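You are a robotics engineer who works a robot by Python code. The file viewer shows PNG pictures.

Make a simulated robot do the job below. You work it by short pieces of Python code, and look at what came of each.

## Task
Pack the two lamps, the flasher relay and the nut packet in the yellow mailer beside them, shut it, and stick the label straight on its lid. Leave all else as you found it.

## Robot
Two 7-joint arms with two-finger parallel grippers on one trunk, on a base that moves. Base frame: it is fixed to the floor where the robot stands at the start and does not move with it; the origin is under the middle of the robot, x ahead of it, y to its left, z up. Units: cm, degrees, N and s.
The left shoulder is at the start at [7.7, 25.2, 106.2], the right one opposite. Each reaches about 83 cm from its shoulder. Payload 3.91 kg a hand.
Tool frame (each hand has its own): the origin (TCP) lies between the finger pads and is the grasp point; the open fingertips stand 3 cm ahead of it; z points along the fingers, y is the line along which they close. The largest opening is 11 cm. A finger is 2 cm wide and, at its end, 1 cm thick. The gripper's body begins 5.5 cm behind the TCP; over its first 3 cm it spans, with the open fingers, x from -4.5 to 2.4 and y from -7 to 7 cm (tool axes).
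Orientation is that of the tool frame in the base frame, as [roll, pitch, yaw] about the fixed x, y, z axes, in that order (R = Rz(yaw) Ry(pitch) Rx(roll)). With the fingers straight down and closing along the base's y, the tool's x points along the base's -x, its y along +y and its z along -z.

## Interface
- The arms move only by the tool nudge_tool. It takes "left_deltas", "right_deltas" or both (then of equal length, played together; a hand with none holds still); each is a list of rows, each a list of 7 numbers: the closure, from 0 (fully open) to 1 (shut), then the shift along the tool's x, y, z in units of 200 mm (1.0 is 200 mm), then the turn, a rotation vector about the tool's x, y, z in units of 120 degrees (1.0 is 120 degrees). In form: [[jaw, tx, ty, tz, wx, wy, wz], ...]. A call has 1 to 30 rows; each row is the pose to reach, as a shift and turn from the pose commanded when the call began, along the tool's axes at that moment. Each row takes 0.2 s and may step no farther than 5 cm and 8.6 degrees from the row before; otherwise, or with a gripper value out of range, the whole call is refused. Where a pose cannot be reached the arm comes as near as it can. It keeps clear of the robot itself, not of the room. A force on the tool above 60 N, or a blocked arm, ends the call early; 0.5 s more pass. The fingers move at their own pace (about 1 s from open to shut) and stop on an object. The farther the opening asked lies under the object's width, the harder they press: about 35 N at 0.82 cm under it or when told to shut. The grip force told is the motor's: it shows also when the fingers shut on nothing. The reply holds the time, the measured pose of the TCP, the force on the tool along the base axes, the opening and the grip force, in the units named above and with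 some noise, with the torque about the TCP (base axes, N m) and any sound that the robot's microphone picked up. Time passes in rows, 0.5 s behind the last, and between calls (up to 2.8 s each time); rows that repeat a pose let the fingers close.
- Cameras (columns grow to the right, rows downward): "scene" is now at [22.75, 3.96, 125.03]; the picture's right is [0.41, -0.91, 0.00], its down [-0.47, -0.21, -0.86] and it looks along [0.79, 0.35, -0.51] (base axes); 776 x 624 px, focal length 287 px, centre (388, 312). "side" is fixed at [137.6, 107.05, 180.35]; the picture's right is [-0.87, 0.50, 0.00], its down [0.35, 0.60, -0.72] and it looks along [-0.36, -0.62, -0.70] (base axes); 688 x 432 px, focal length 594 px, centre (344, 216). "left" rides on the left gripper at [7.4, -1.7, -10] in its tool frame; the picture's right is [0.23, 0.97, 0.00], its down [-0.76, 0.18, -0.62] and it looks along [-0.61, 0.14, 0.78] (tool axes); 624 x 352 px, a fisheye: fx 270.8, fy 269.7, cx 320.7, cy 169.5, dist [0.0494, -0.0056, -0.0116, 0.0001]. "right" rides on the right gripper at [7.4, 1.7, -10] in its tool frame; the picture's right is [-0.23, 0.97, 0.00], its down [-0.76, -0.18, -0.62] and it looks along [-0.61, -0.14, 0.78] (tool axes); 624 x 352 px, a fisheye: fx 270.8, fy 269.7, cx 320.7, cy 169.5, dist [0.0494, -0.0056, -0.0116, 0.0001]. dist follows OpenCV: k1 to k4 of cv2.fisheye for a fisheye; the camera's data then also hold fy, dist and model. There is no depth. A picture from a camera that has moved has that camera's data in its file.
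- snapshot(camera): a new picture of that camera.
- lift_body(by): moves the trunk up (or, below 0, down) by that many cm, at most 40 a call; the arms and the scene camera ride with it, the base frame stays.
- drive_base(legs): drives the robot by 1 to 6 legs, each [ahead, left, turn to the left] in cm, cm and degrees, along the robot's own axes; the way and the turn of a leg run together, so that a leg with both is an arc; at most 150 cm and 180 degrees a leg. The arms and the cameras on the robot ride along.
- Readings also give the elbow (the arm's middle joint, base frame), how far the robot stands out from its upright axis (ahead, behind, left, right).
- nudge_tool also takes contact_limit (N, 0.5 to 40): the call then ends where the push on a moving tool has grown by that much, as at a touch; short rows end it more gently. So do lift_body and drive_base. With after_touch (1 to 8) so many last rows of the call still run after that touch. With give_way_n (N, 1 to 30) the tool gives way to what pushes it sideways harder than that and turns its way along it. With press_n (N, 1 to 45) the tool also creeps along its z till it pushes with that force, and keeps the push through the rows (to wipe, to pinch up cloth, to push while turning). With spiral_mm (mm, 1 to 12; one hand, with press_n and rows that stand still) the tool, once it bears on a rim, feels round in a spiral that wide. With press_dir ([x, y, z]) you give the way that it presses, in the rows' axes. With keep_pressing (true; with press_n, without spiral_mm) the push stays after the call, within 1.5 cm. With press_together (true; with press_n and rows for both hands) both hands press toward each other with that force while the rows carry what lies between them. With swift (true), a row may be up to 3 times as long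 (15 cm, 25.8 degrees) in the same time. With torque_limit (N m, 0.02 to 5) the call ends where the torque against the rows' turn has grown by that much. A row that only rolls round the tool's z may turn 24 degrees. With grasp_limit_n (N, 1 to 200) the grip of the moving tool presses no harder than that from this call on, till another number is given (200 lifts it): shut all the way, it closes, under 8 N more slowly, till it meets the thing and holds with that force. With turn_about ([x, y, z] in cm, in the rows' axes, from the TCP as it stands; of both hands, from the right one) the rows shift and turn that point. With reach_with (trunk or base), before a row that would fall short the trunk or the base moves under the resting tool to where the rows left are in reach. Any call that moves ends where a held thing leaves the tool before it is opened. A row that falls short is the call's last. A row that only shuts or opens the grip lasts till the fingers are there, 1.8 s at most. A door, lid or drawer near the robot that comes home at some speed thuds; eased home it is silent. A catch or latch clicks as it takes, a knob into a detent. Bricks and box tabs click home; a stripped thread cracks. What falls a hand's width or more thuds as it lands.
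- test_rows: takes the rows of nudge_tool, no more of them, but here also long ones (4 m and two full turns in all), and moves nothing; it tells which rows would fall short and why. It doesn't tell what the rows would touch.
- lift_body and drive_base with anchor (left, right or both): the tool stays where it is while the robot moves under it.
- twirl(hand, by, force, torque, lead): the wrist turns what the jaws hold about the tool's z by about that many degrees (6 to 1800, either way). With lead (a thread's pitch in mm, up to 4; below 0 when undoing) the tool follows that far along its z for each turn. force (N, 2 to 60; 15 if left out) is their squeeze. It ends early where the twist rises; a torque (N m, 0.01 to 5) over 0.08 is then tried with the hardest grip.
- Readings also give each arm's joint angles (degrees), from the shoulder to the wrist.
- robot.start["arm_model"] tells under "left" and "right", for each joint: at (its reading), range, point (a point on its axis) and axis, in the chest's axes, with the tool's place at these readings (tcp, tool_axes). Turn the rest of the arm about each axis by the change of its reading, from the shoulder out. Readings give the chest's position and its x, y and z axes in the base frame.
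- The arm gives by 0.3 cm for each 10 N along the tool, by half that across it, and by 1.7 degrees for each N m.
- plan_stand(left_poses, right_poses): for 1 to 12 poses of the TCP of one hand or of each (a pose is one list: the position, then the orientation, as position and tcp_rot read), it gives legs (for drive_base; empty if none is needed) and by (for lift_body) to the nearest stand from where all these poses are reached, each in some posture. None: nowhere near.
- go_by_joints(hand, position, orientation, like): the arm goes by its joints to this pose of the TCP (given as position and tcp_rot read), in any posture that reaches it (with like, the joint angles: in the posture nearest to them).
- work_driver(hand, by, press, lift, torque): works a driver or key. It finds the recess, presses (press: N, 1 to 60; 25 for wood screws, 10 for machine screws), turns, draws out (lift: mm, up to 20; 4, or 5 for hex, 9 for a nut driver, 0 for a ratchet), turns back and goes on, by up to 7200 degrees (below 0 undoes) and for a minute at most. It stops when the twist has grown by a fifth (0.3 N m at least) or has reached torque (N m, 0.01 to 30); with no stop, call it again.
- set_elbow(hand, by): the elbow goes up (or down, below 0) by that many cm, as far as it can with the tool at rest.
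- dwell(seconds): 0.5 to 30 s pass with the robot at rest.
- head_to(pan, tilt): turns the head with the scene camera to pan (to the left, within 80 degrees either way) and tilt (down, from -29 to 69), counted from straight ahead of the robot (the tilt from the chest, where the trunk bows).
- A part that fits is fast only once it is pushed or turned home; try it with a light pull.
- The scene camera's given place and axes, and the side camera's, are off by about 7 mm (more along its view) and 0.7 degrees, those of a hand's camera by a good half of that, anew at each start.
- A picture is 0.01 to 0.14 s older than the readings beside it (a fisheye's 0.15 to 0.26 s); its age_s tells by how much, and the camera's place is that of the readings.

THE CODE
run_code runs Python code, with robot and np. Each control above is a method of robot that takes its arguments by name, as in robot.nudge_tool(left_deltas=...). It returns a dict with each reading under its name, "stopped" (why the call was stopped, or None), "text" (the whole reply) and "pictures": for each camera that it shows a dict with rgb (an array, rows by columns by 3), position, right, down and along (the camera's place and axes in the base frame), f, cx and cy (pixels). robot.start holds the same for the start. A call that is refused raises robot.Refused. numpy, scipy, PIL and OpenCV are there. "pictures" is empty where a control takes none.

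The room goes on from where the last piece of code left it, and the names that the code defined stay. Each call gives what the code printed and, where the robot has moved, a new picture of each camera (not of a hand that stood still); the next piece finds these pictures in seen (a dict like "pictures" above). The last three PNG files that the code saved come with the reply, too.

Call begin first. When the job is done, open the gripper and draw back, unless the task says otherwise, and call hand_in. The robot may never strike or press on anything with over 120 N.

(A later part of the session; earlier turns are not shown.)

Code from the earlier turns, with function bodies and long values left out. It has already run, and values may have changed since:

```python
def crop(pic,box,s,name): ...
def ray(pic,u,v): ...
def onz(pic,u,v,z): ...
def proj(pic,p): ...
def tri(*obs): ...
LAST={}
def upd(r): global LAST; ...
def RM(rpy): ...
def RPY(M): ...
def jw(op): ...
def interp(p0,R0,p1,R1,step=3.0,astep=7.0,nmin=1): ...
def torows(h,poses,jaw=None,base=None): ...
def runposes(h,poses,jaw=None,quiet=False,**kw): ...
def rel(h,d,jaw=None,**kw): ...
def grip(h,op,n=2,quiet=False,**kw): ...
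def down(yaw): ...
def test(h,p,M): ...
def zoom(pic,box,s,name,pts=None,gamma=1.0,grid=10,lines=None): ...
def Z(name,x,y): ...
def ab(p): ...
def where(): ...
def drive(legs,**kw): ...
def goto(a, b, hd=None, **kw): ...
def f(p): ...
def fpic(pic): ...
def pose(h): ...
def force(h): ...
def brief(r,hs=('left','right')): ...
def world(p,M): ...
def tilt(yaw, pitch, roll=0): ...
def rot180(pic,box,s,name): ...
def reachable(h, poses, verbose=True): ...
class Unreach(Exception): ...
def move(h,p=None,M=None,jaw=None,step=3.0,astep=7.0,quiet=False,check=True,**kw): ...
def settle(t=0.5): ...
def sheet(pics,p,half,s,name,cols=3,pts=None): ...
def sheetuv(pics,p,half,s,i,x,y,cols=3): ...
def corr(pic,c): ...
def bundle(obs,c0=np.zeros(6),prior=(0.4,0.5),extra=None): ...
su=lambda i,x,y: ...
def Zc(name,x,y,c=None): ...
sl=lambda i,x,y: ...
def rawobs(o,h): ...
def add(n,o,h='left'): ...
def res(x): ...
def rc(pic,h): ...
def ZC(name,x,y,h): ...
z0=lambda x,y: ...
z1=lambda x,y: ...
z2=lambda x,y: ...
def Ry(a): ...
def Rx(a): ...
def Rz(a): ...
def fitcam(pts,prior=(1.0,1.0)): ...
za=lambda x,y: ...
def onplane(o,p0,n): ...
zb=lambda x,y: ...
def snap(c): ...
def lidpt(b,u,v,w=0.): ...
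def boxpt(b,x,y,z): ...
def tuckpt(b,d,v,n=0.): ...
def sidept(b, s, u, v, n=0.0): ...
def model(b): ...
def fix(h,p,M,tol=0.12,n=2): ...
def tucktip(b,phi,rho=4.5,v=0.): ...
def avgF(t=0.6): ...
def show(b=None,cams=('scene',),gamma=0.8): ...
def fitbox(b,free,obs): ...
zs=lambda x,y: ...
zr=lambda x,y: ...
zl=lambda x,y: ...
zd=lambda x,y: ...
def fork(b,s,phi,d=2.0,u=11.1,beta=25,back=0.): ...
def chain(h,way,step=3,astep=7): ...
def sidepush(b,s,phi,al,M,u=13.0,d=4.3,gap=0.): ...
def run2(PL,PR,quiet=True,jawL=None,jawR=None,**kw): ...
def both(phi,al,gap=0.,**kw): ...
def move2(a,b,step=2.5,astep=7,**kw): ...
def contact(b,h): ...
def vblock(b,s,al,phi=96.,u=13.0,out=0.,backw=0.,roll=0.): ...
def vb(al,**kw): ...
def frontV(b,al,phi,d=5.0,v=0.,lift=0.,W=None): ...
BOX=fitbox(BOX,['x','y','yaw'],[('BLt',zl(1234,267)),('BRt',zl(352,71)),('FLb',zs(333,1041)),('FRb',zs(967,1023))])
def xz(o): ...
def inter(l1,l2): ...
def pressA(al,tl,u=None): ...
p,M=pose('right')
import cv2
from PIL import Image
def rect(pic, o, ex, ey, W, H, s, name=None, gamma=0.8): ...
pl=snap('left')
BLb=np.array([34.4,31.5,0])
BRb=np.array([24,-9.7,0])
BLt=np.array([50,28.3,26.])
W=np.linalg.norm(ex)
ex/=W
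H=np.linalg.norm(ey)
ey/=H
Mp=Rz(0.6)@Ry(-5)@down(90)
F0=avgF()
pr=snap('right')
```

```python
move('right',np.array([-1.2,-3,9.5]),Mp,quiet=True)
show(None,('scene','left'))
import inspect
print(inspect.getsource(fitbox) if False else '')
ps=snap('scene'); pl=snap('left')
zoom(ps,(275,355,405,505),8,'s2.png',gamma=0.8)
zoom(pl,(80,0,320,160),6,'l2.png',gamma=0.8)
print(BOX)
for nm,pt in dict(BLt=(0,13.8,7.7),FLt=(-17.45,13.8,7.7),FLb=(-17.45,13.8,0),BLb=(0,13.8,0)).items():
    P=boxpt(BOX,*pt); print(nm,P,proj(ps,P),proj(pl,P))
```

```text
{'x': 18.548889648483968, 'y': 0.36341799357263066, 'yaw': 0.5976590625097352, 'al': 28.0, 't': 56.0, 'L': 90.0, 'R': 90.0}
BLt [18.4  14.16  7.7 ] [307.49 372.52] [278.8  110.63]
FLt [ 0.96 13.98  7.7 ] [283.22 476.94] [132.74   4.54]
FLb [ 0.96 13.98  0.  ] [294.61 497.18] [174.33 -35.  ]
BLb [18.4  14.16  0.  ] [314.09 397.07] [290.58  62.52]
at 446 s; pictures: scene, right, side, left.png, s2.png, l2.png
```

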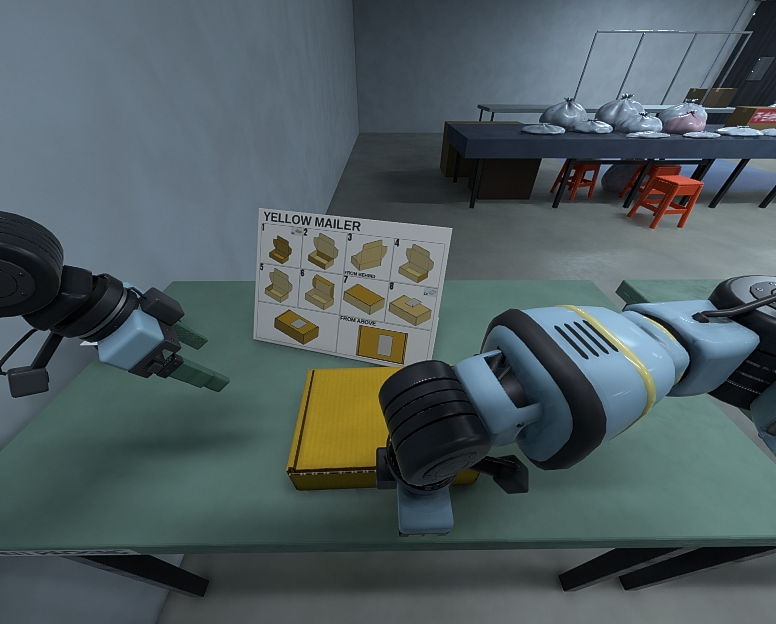

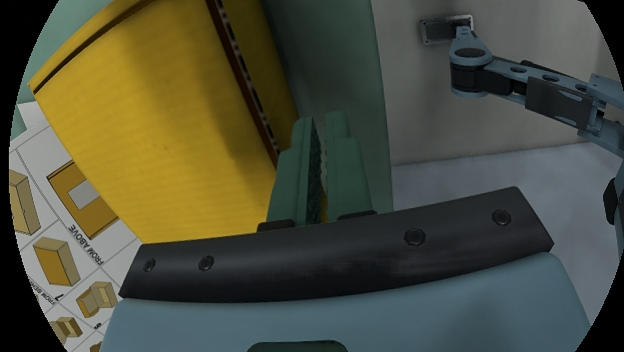

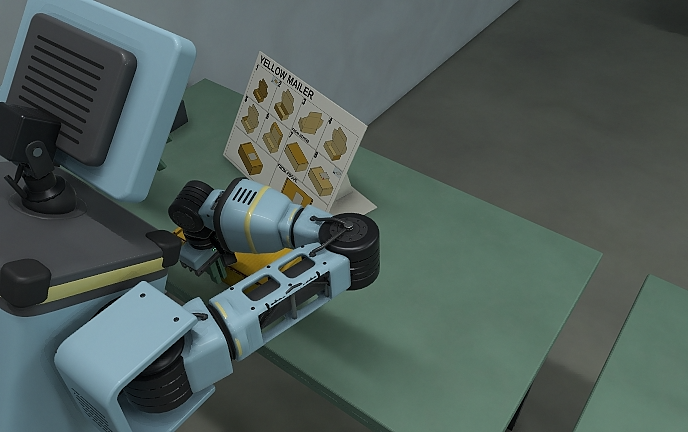

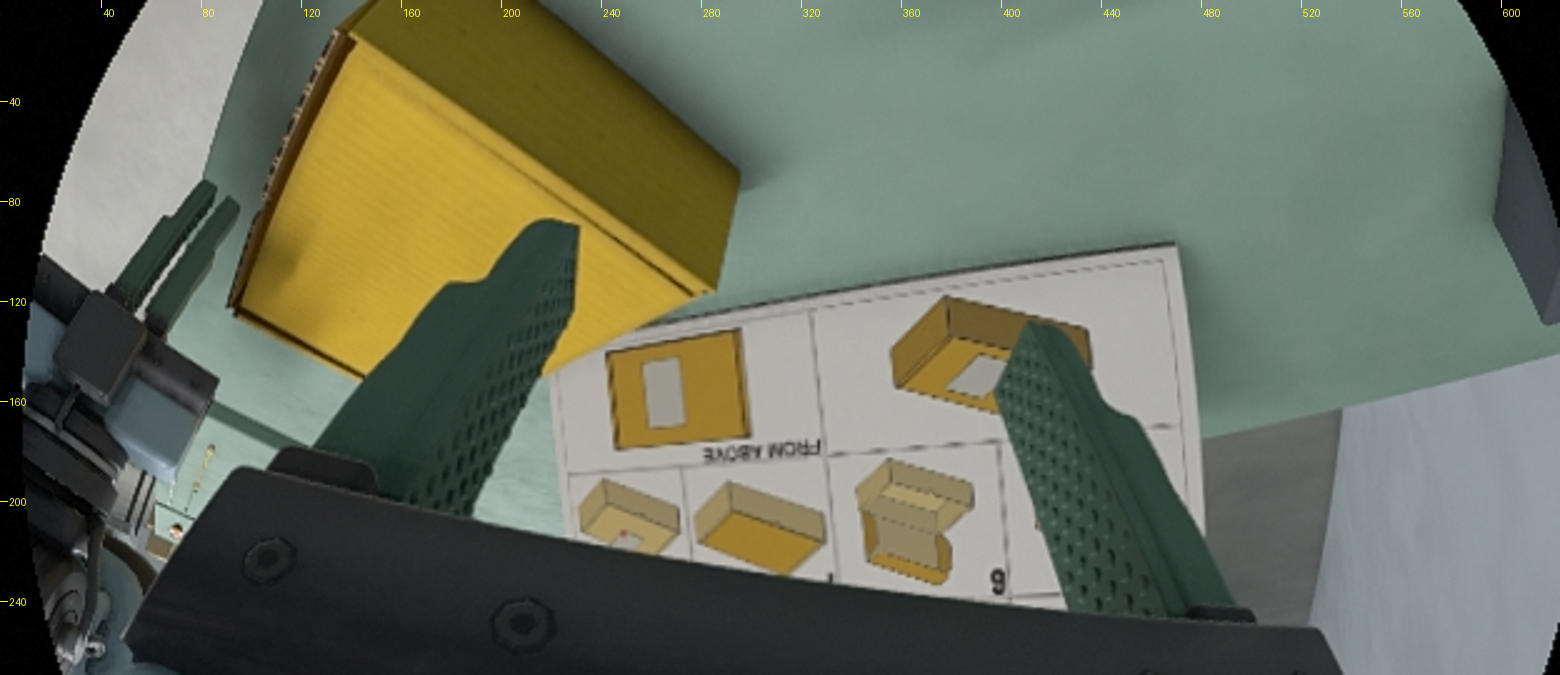

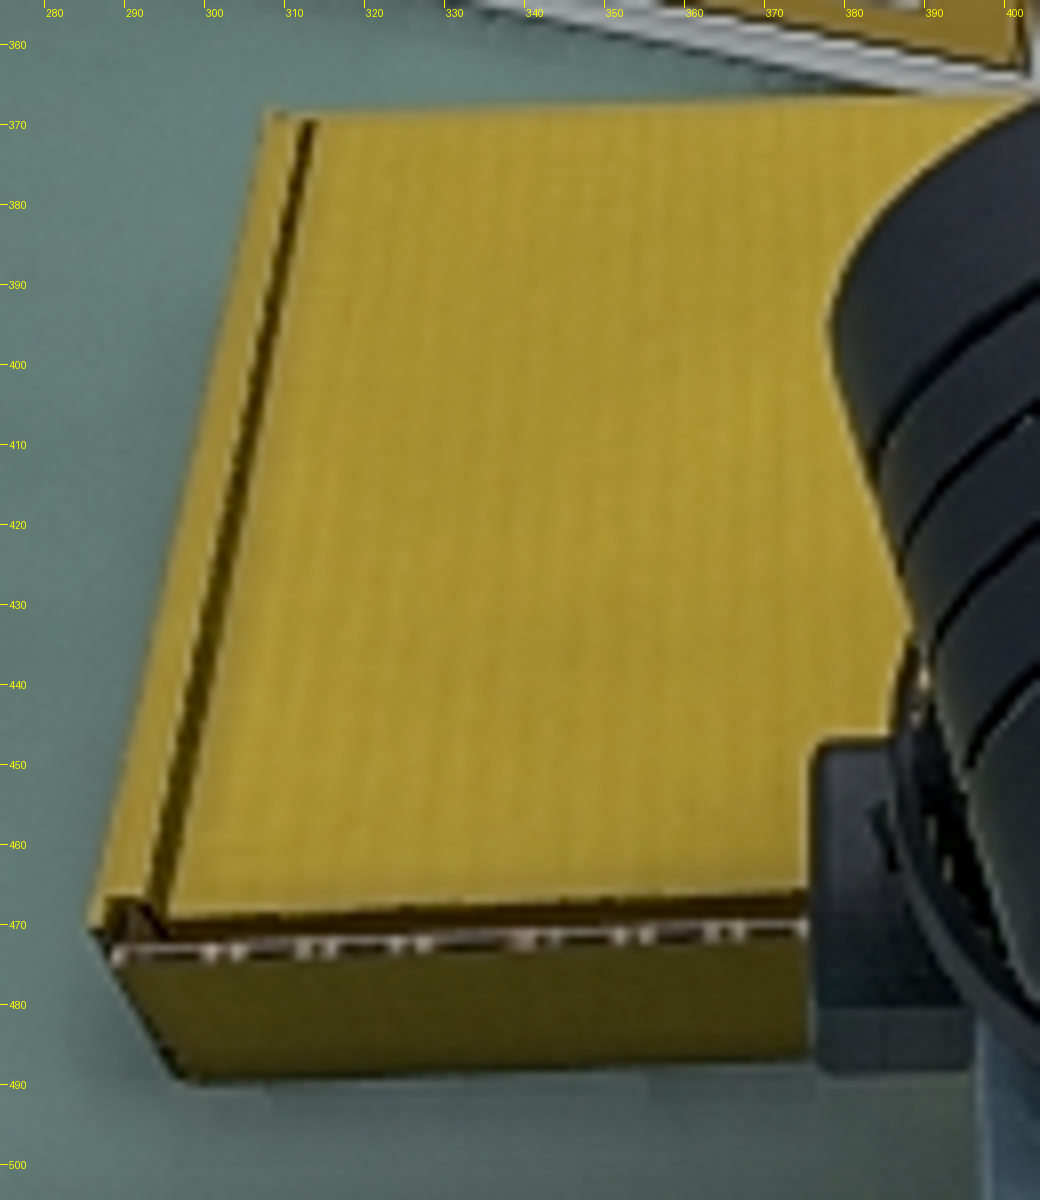

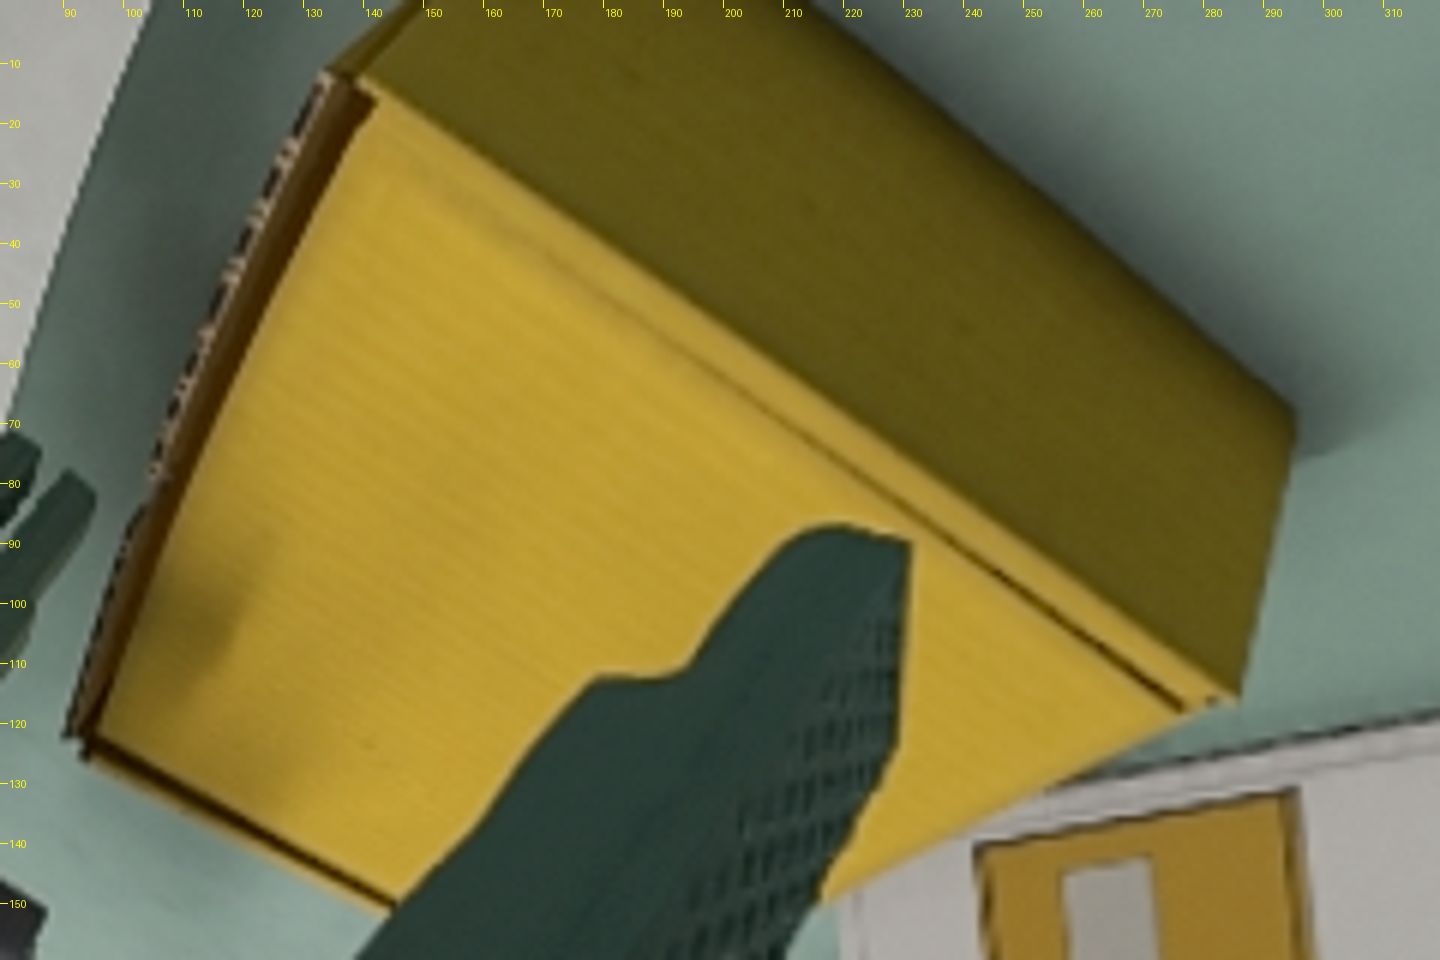

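```python
print('BLt',tri(Z('s2.png',265,108),Z('l2.png',1243,697)))
print('FLt',tri(Z('s2.png',88,925),Z('l2.png',355,78)))
print('front wall top L',tri(Z('s2.png',112,962),Z('l2.png',322,70)))
print('lid FL',tri(Z('s2.png',168,918),Z('l2.png',385,135)))
print('BLb',onz(*Z('l2.png',1297,412),0))
print('FLb',onz(*Z('s2.png',185,1082),0), onz(*Z('s2.png',800,1060),0))
print('FRt',onz(*Z('l2.png',83,760),7.7))
print('back edge',onz(*Z('s2.png',320,114),7.7),onz(*Z('s2.png',1000,97),7.7))
print('lid front edge',onz(*Z('s2.png',170,918),7.7),onz(*Z('s2.png',800,888),7.7))
print('wall top',onz(*Z('s2.png',170,955),7.6),onz(*Z('s2.png',800,930),7.6))
```

```text
BLt (array([19.44, 14.33,  7.74]), [0.02, 0.02])
FLt (array([ 1.78, 13.83,  7.88]), [0.04, 0.04])
front wall top L (array([ 1.26, 13.34,  7.67]), [0.03, 0.03])
lid FL (array([ 2.35, 12.63,  7.22]), [0.25, 0.25])
BLb [19.47 14.06  0.  ]
FLb [ 1.96 13.75  0.  ] [2.17 1.91 0.  ]
FRt [  2.79 -13.7    7.7 ]
back edge [19.25 13.05  7.7 ] [19.6  -2.56  7.7 ]
lid front edge [ 1.91 12.53  7.7 ] [2.25 1.76 7.7 ]
wall top [ 1.35 12.42  7.6 ] [1.6  1.75 7.6 ]
at 446 s; pictures: none, as the robot has not moved
```

```python
BOX.update(x=19.55,y=0.42,yaw=1.35,al=0,t=90,L=90,R=90)
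Mk=Rz(BOX['yaw'])@down(0); pk=boxpt(BOX,1.3,0,8.0)
print(pk)
way=[(np.array([15,14,20.]),Mk),(pk+np.array([0.8,0,8]),Mk)]
ps_=chain('left',way)
print(len(ps_),reachable('left',ps_))
runposes('left',ps_)
move('left',pk+np.array([0.8,0,0]),Mk,contact_limit=4)
show(None,('scene','left'))
```

```text
[20.85  0.45  8.  ]
15 True
left p [21.69  0.4  15.85] z [-0.01  0.   -1.  ] y [-0.02  1.    0.  ] F [-0.25 -0.55  0.4 ] T [ 0.04 -0.01 -0.01] open 8.98 grip 0.1 elb [ 4. 25. 32.]
left p [21.4   0.47  7.94] z [ 0.01  0.   -1.  ] y [-0.02  1.    0.  ] F [ 0.62 -1.05 -0.9 ] T [0.02 0.   0.  ] open 8.98 grip 0.2 elb [ 4. 26. 28.]
at 453 s; pictures: scene, left, side, scene.png, left.png
```

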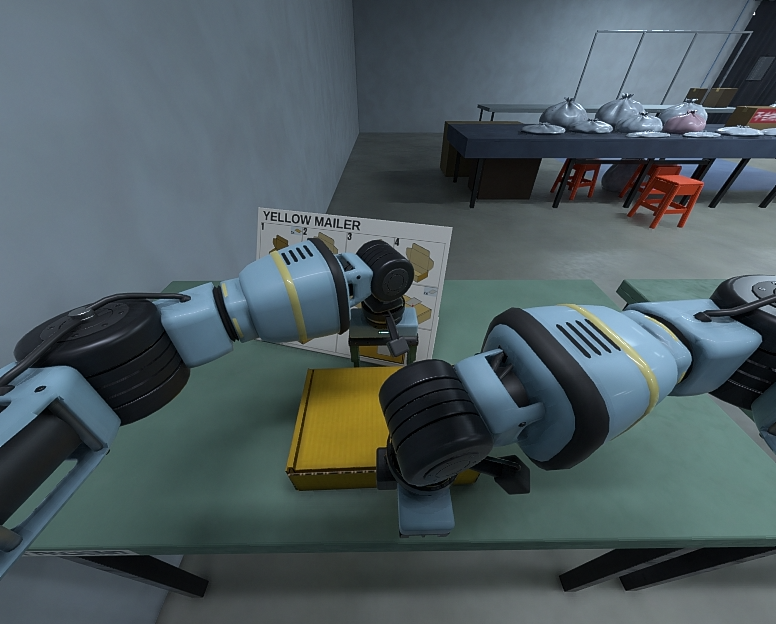

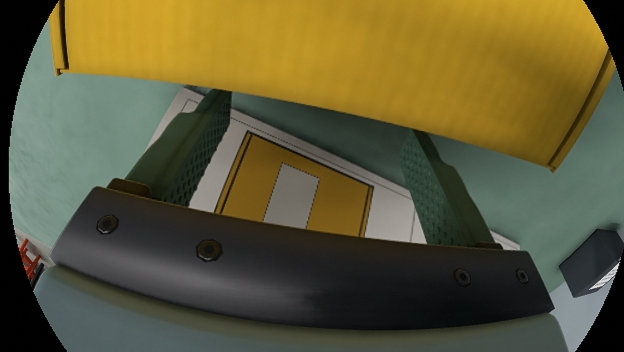

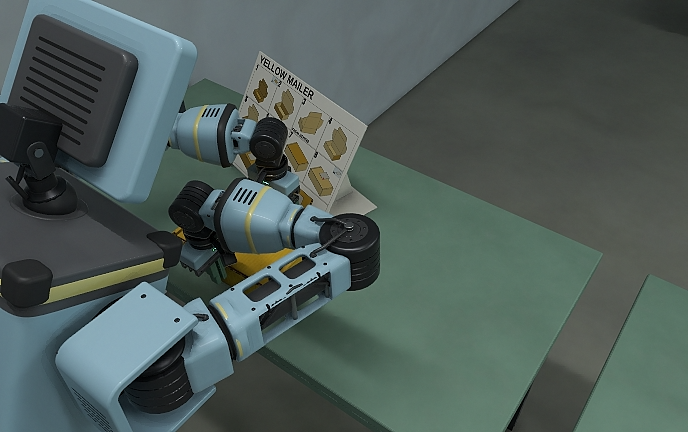

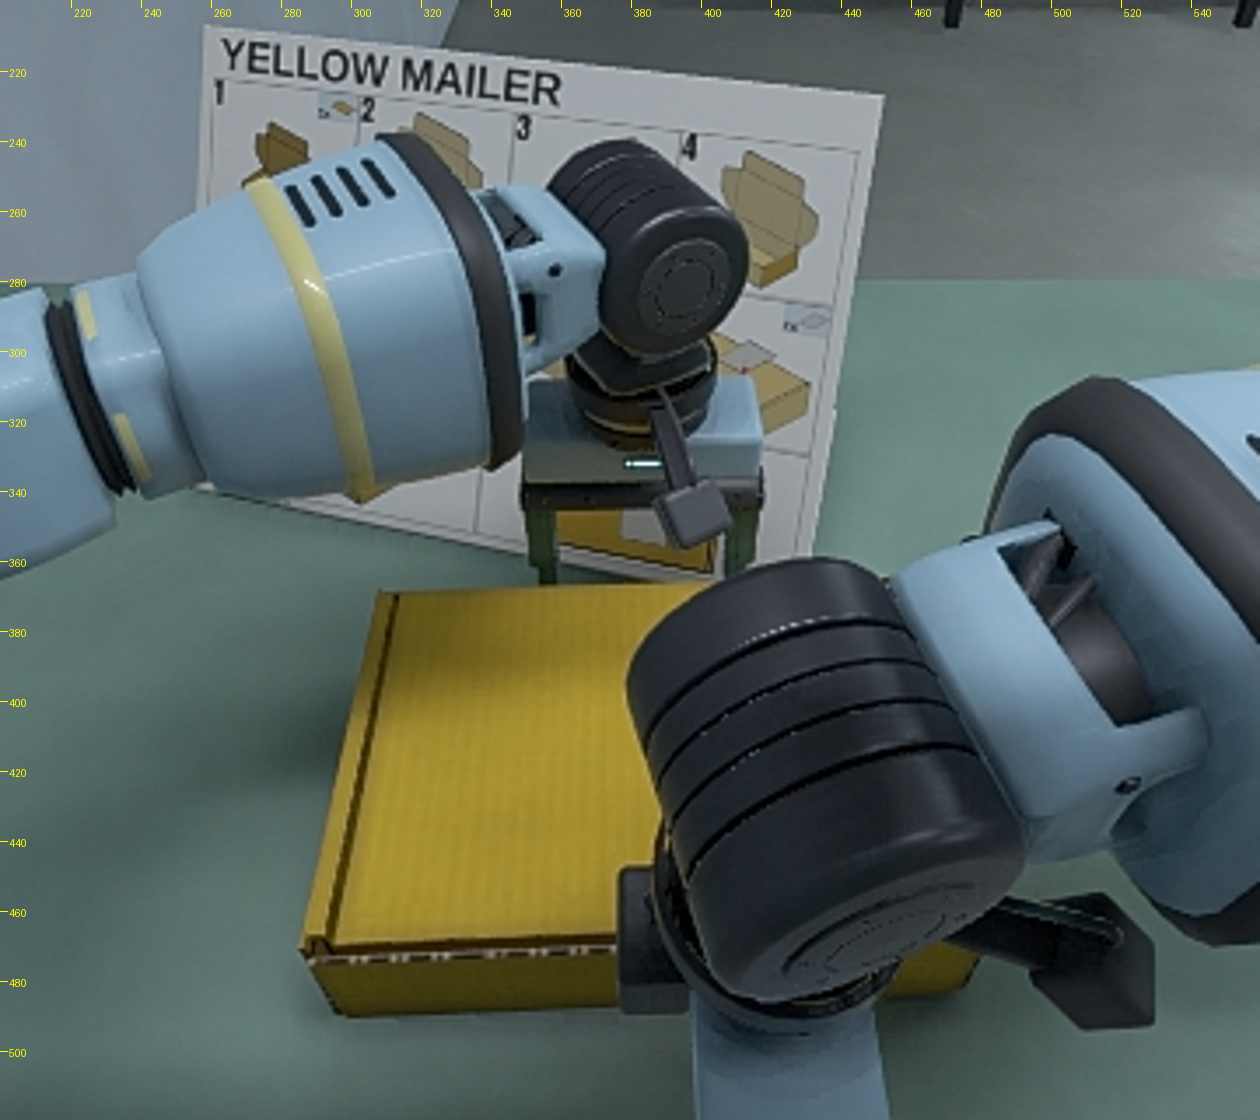

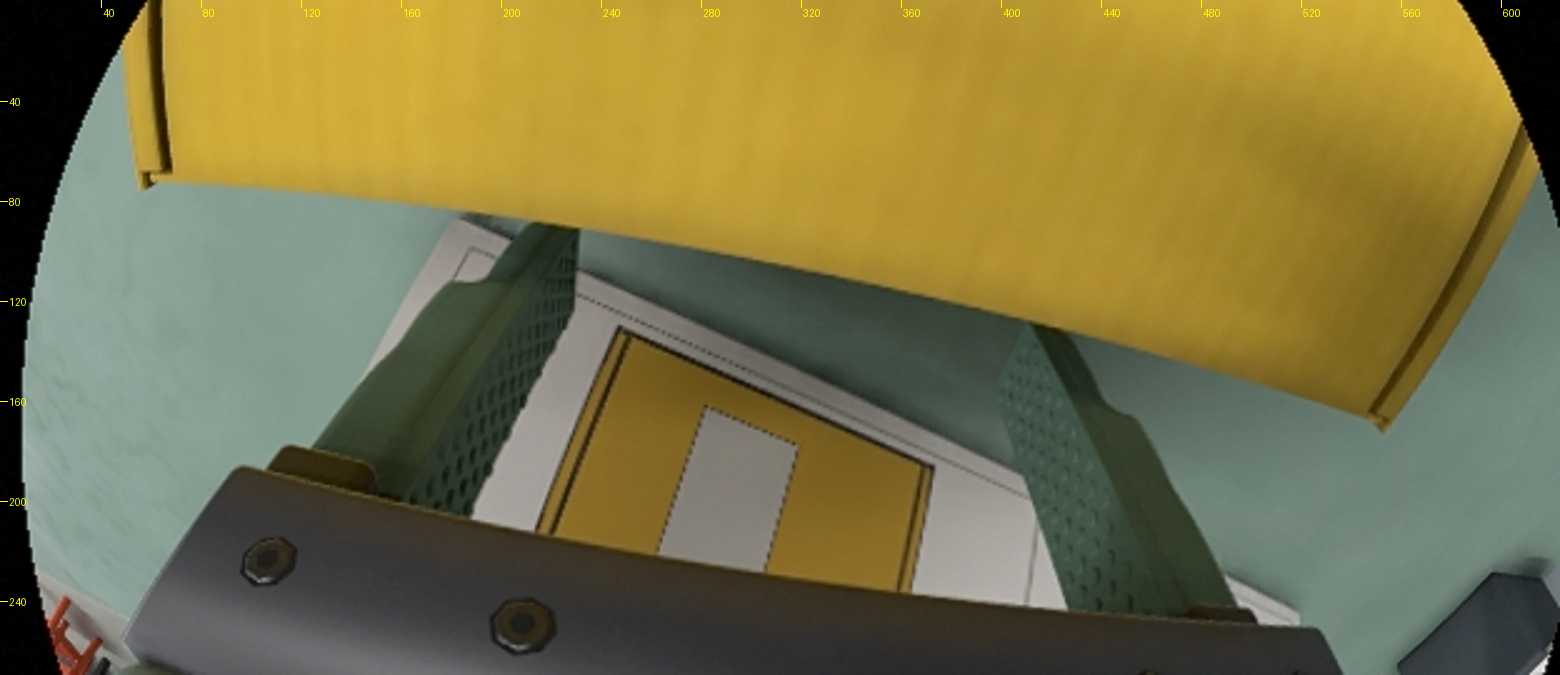

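```python
move('left',boxpt(BOX,0.9,0,8.0),Mk,step=0.4)
print(avgF())
for x in (-0.5,-0.2,0.05,0.3,0.55):
    move('right',np.array([x,-2.8,9.5]),Mp,quiet=True,step=0.5)
    a=avgF()
    print(x,pose('right')[0],pose('left')[0],'FL',a[0],'FR',a[1])
    if a[1][0]<-7: break
pr=snap('right'); zoom(pr,(180,0,400,230),4,'fr.png',gamma=0.7)
ps=snap('scene'); zoom(ps,(275,355,505,505),6,'s2.png',gamma=0.8)
```

```text
left p [20.57  0.49  8.02] z [-0.   -0.01 -1.  ] y [-0.02  1.   -0.01] F [1.24 0.32 0.1 ] T [ 0.01 -0.02  0.02] open 8.98 grip 0.2 elb [ 4. 26. 28.]
(array([ 1.96,  0.21, -0.2 ]), array([ 0.04,  0.09, -0.3 ]), array([ 0.01, -0.02,  0.06]), array([-0.01, -0.02,  0.02]))
-0.5 [-0.44 -2.76  9.45] [20.7   0.53  8.11] FL [1.23 0.54 0.1 ] FR [-0.06  0.36 -0.5 ]
-0.2 [-0.26 -2.74  9.53] [20.7   0.52  8.11] FL [ 1.22 -0.22 -0.9 ] FR [-0.18  0.08  0.1 ]
0.05 [ 0.   -2.87  9.3 ] [20.7   0.53  8.11] FL [ 1.91 -0.64  1.  ] FR [ 0.06 -0.36 -0.3 ]
0.3 [-0.   -2.73  9.58] [20.73  0.53  8.12] FL [ 3.35  0.13 -0.5 ] FR [-2.37 -1.12  0.6 ]
0.55 [ 0.62 -2.89  9.61] [20.75  0.54  8.14] FL [ 2.96 -0.24  0.5 ] FR [-5.21  0.38 -0.4 ]
at 461 s; pictures: scene, right, left, side, fr.png, s2.png
```

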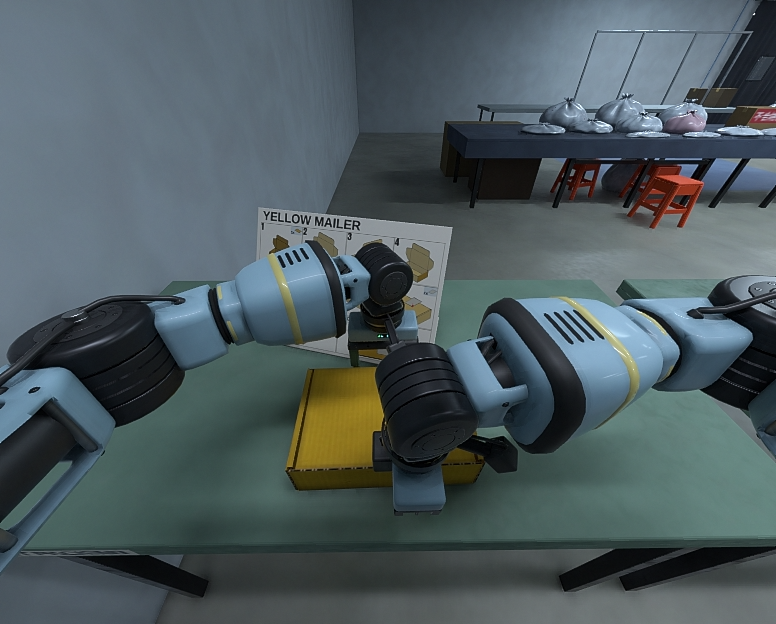

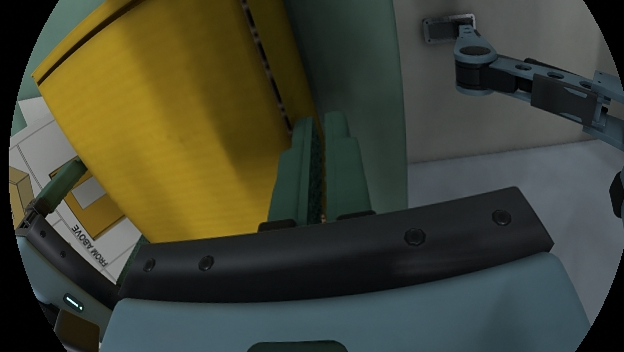

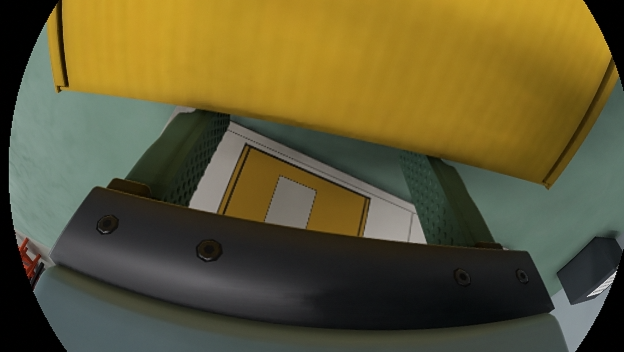

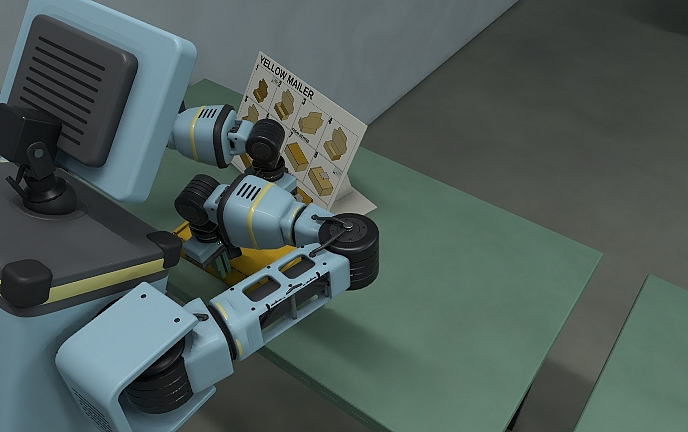

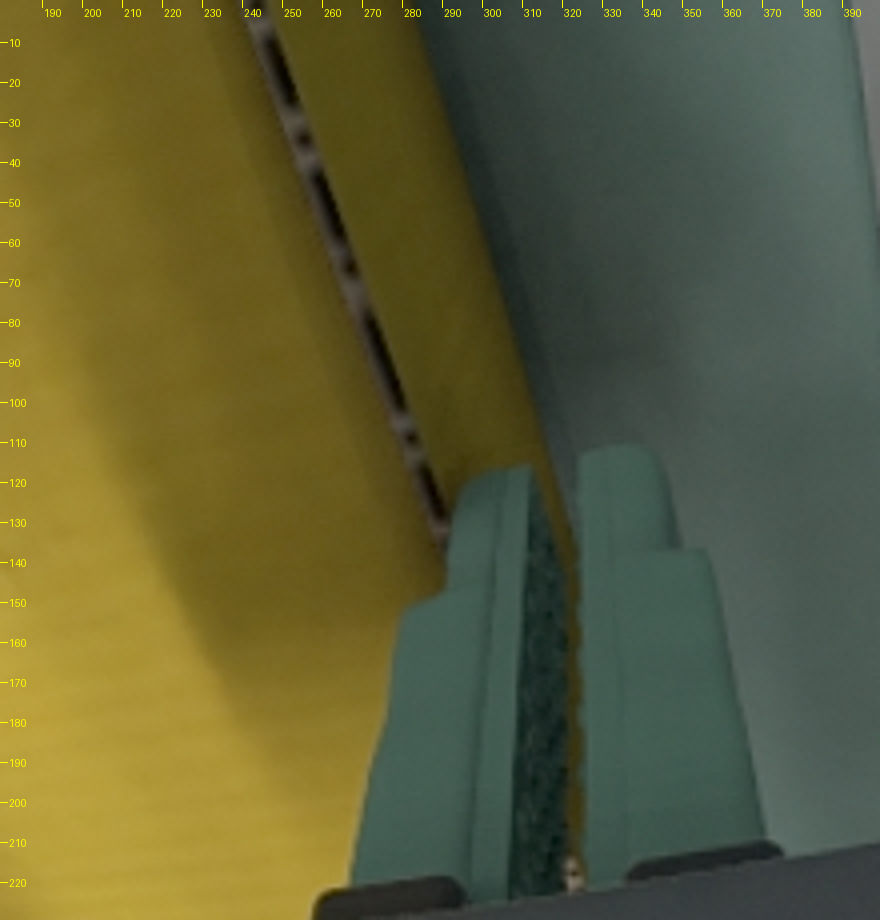

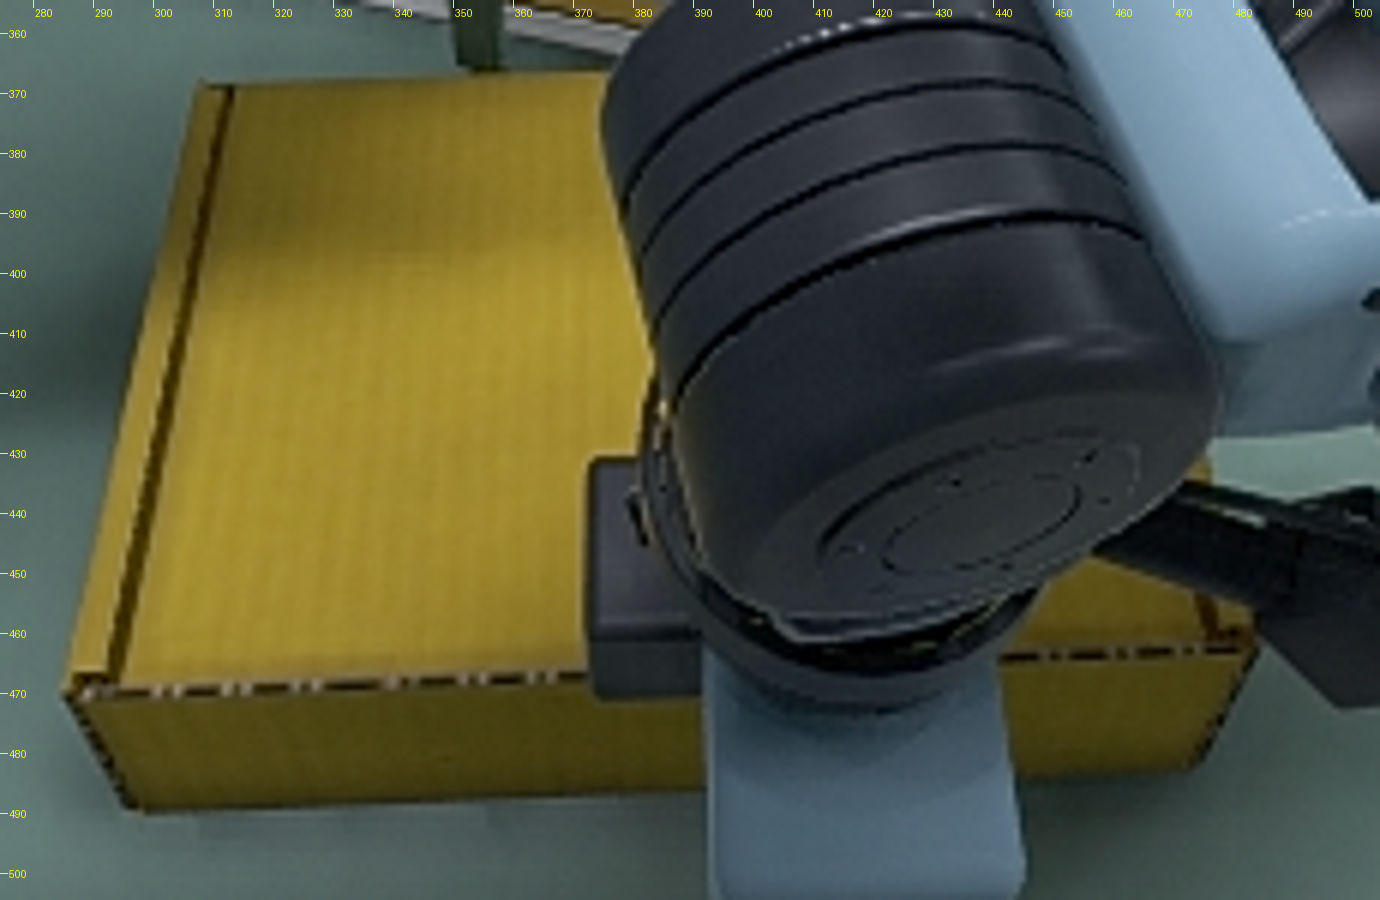

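```python
move('right',np.array([-1.5,-2.8,9.5]),Mp,quiet=True,step=0.5)
move('right',np.array([-2.0,-4,17]),Mp,quiet=True)
move('left',boxpt(BOX,1.8,0,8.0),Mk,step=0.5,quiet=True)
move('left',boxpt(BOX,1.8,0,18.0),Mk,quiet=True)
settle(1.5)
pr=snap('right'); zoom(pr,(220,0,440,230),4,'fr.png',gamma=0.7)
ps=snap('scene'); zoom(ps,(275,355,505,505),6,'s2.png',gamma=0.8)
```

```text
at 467 s; pictures: scene, right, left, side, fr.png, s2.png
```

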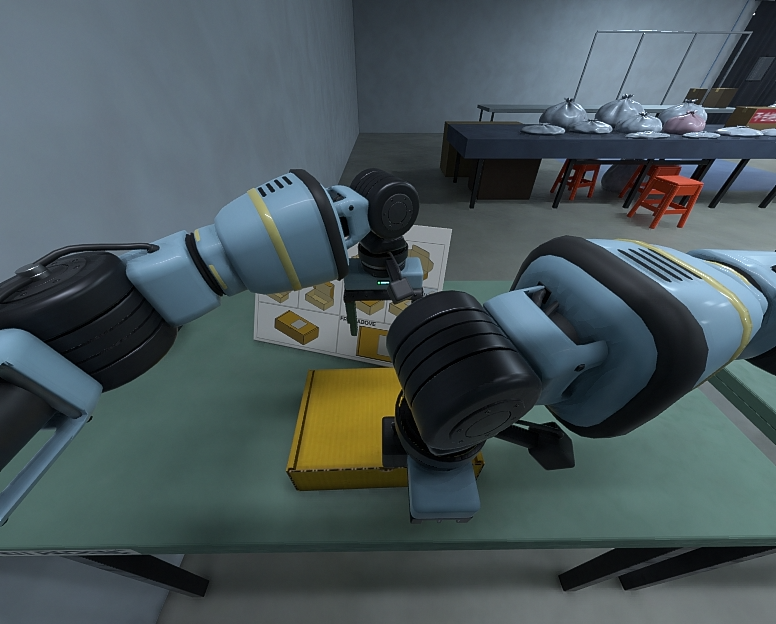

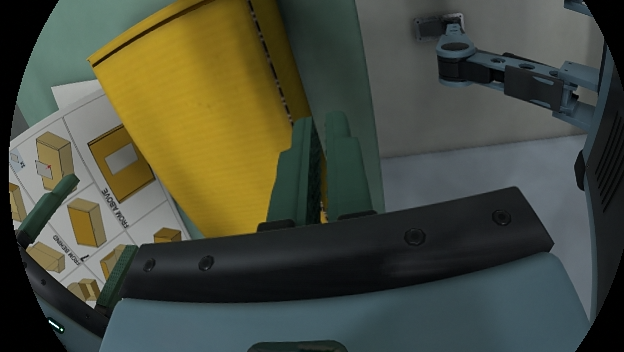

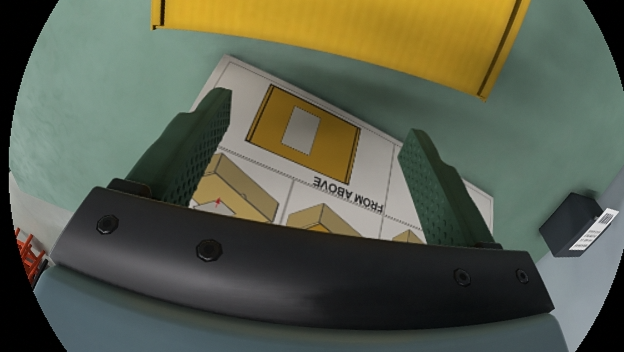

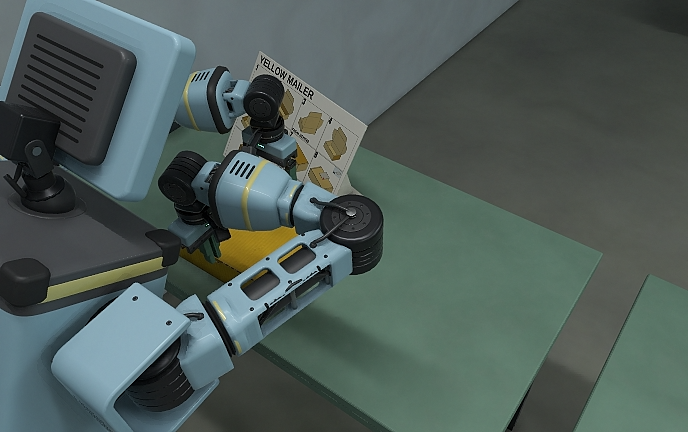

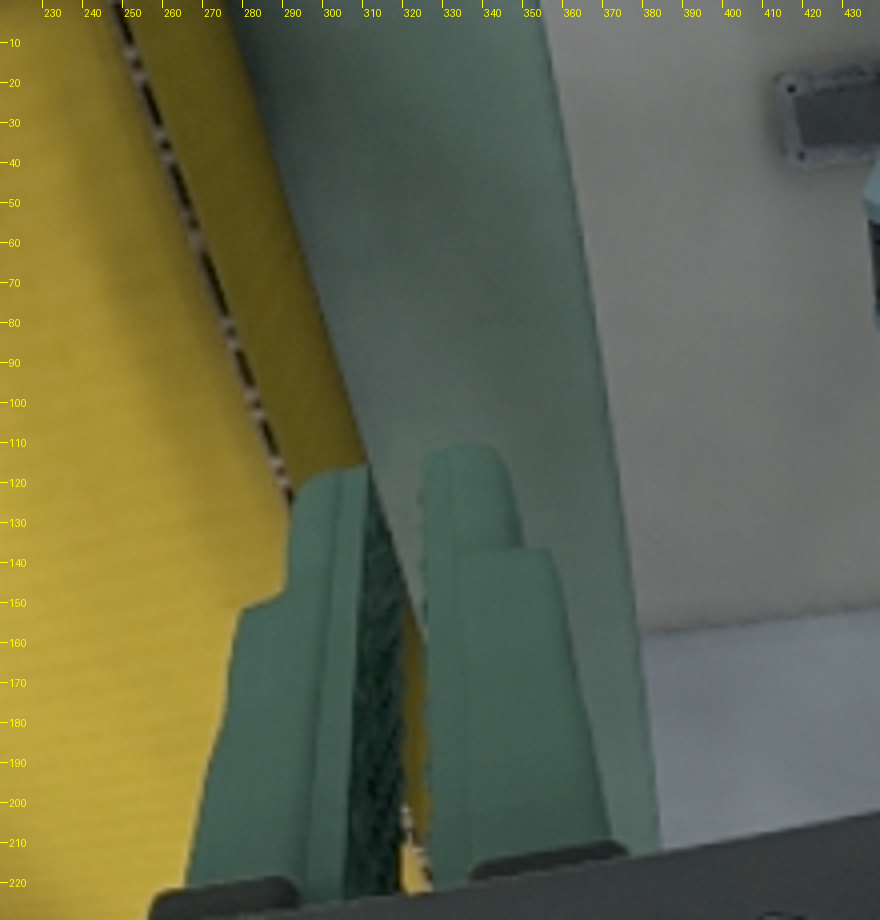

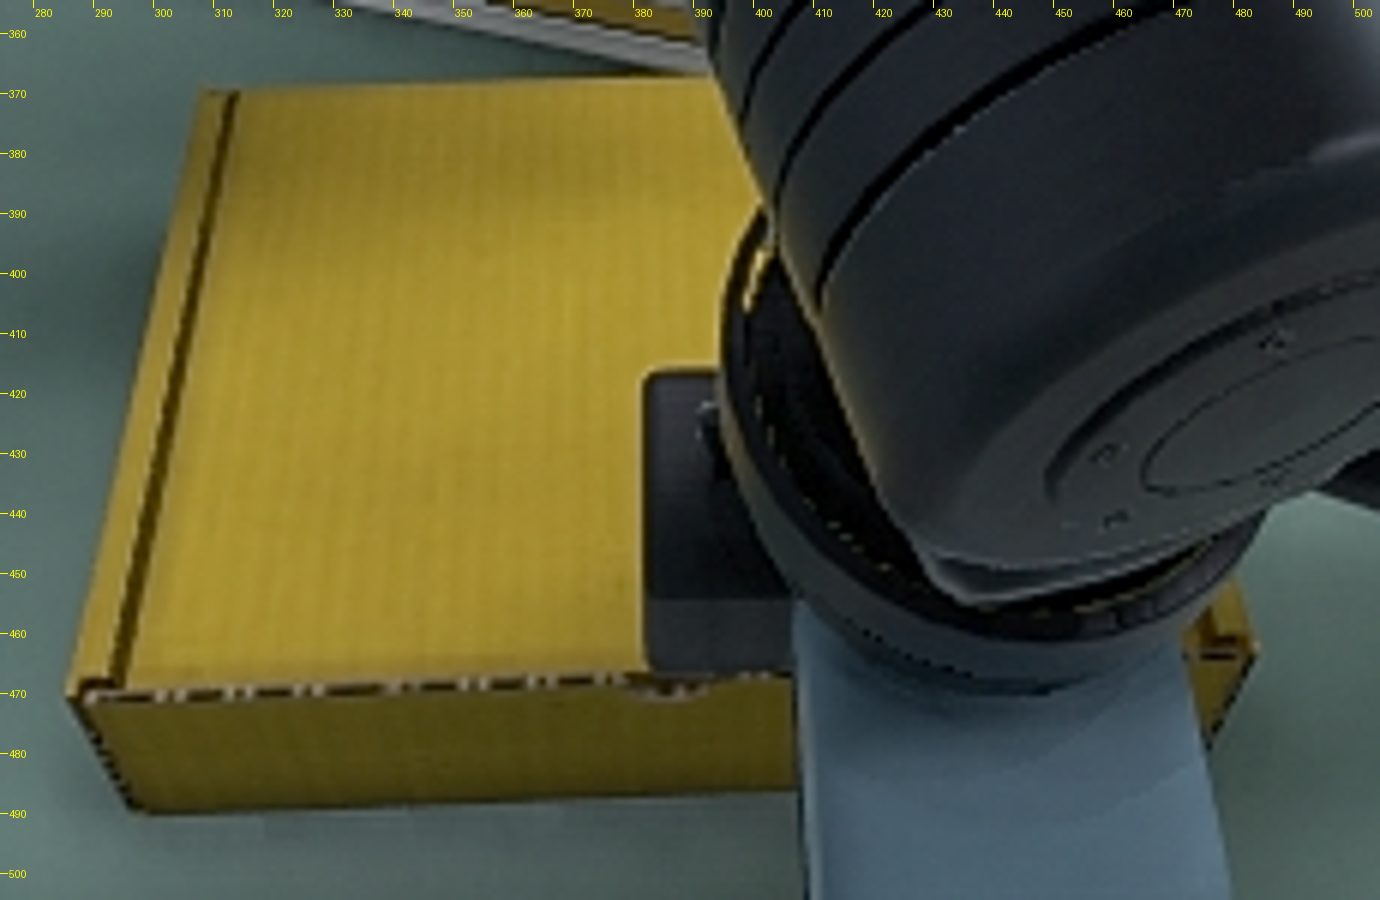

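```python
plA=snap('left')
ps_=chain('right',[(np.array([2,-14,20.]),Rz(0)@Ry(-5)@down(80)),(np.array([8,-26,21.]),tilt(60,20))])
print(reachable('right',ps_)); runposes('right',ps_)
ps_=chain('left',[(np.array([18,14,22.]),down(5)),(np.array([20,34,22.]),tilt(15,10))])
print(reachable('left',ps_)); runposes('left',ps_)
settle(0.5)
plB=snap('left')
zoom(plA,(520,170,624,280),9,'lA.png')
zoom(plB,(0,0,624,352),2.4,'lB.png')
```

```text
True
right p [  7.89 -25.91  20.94] z [ 0.17  0.3  -0.94] y [-0.87  0.5   0.  ] F [ 0.23 -0.21 -0.8 ] T [0.01 0.02 0.02] open 0.56 grip 0.0 elb [-15. -55.  33.]
True
left p [19.93 34.09 22.24] z [ 0.17  0.05 -0.98] y [-0.26  0.96  0.01] F [-0.33  0.48 -0.4 ] T [-0.03  0.03 -0.02] open 8.98 grip 0.0 elb [-8. 51. 33.]
at 472 s; pictures: scene, right, left, side, lA.png, lB.png
```

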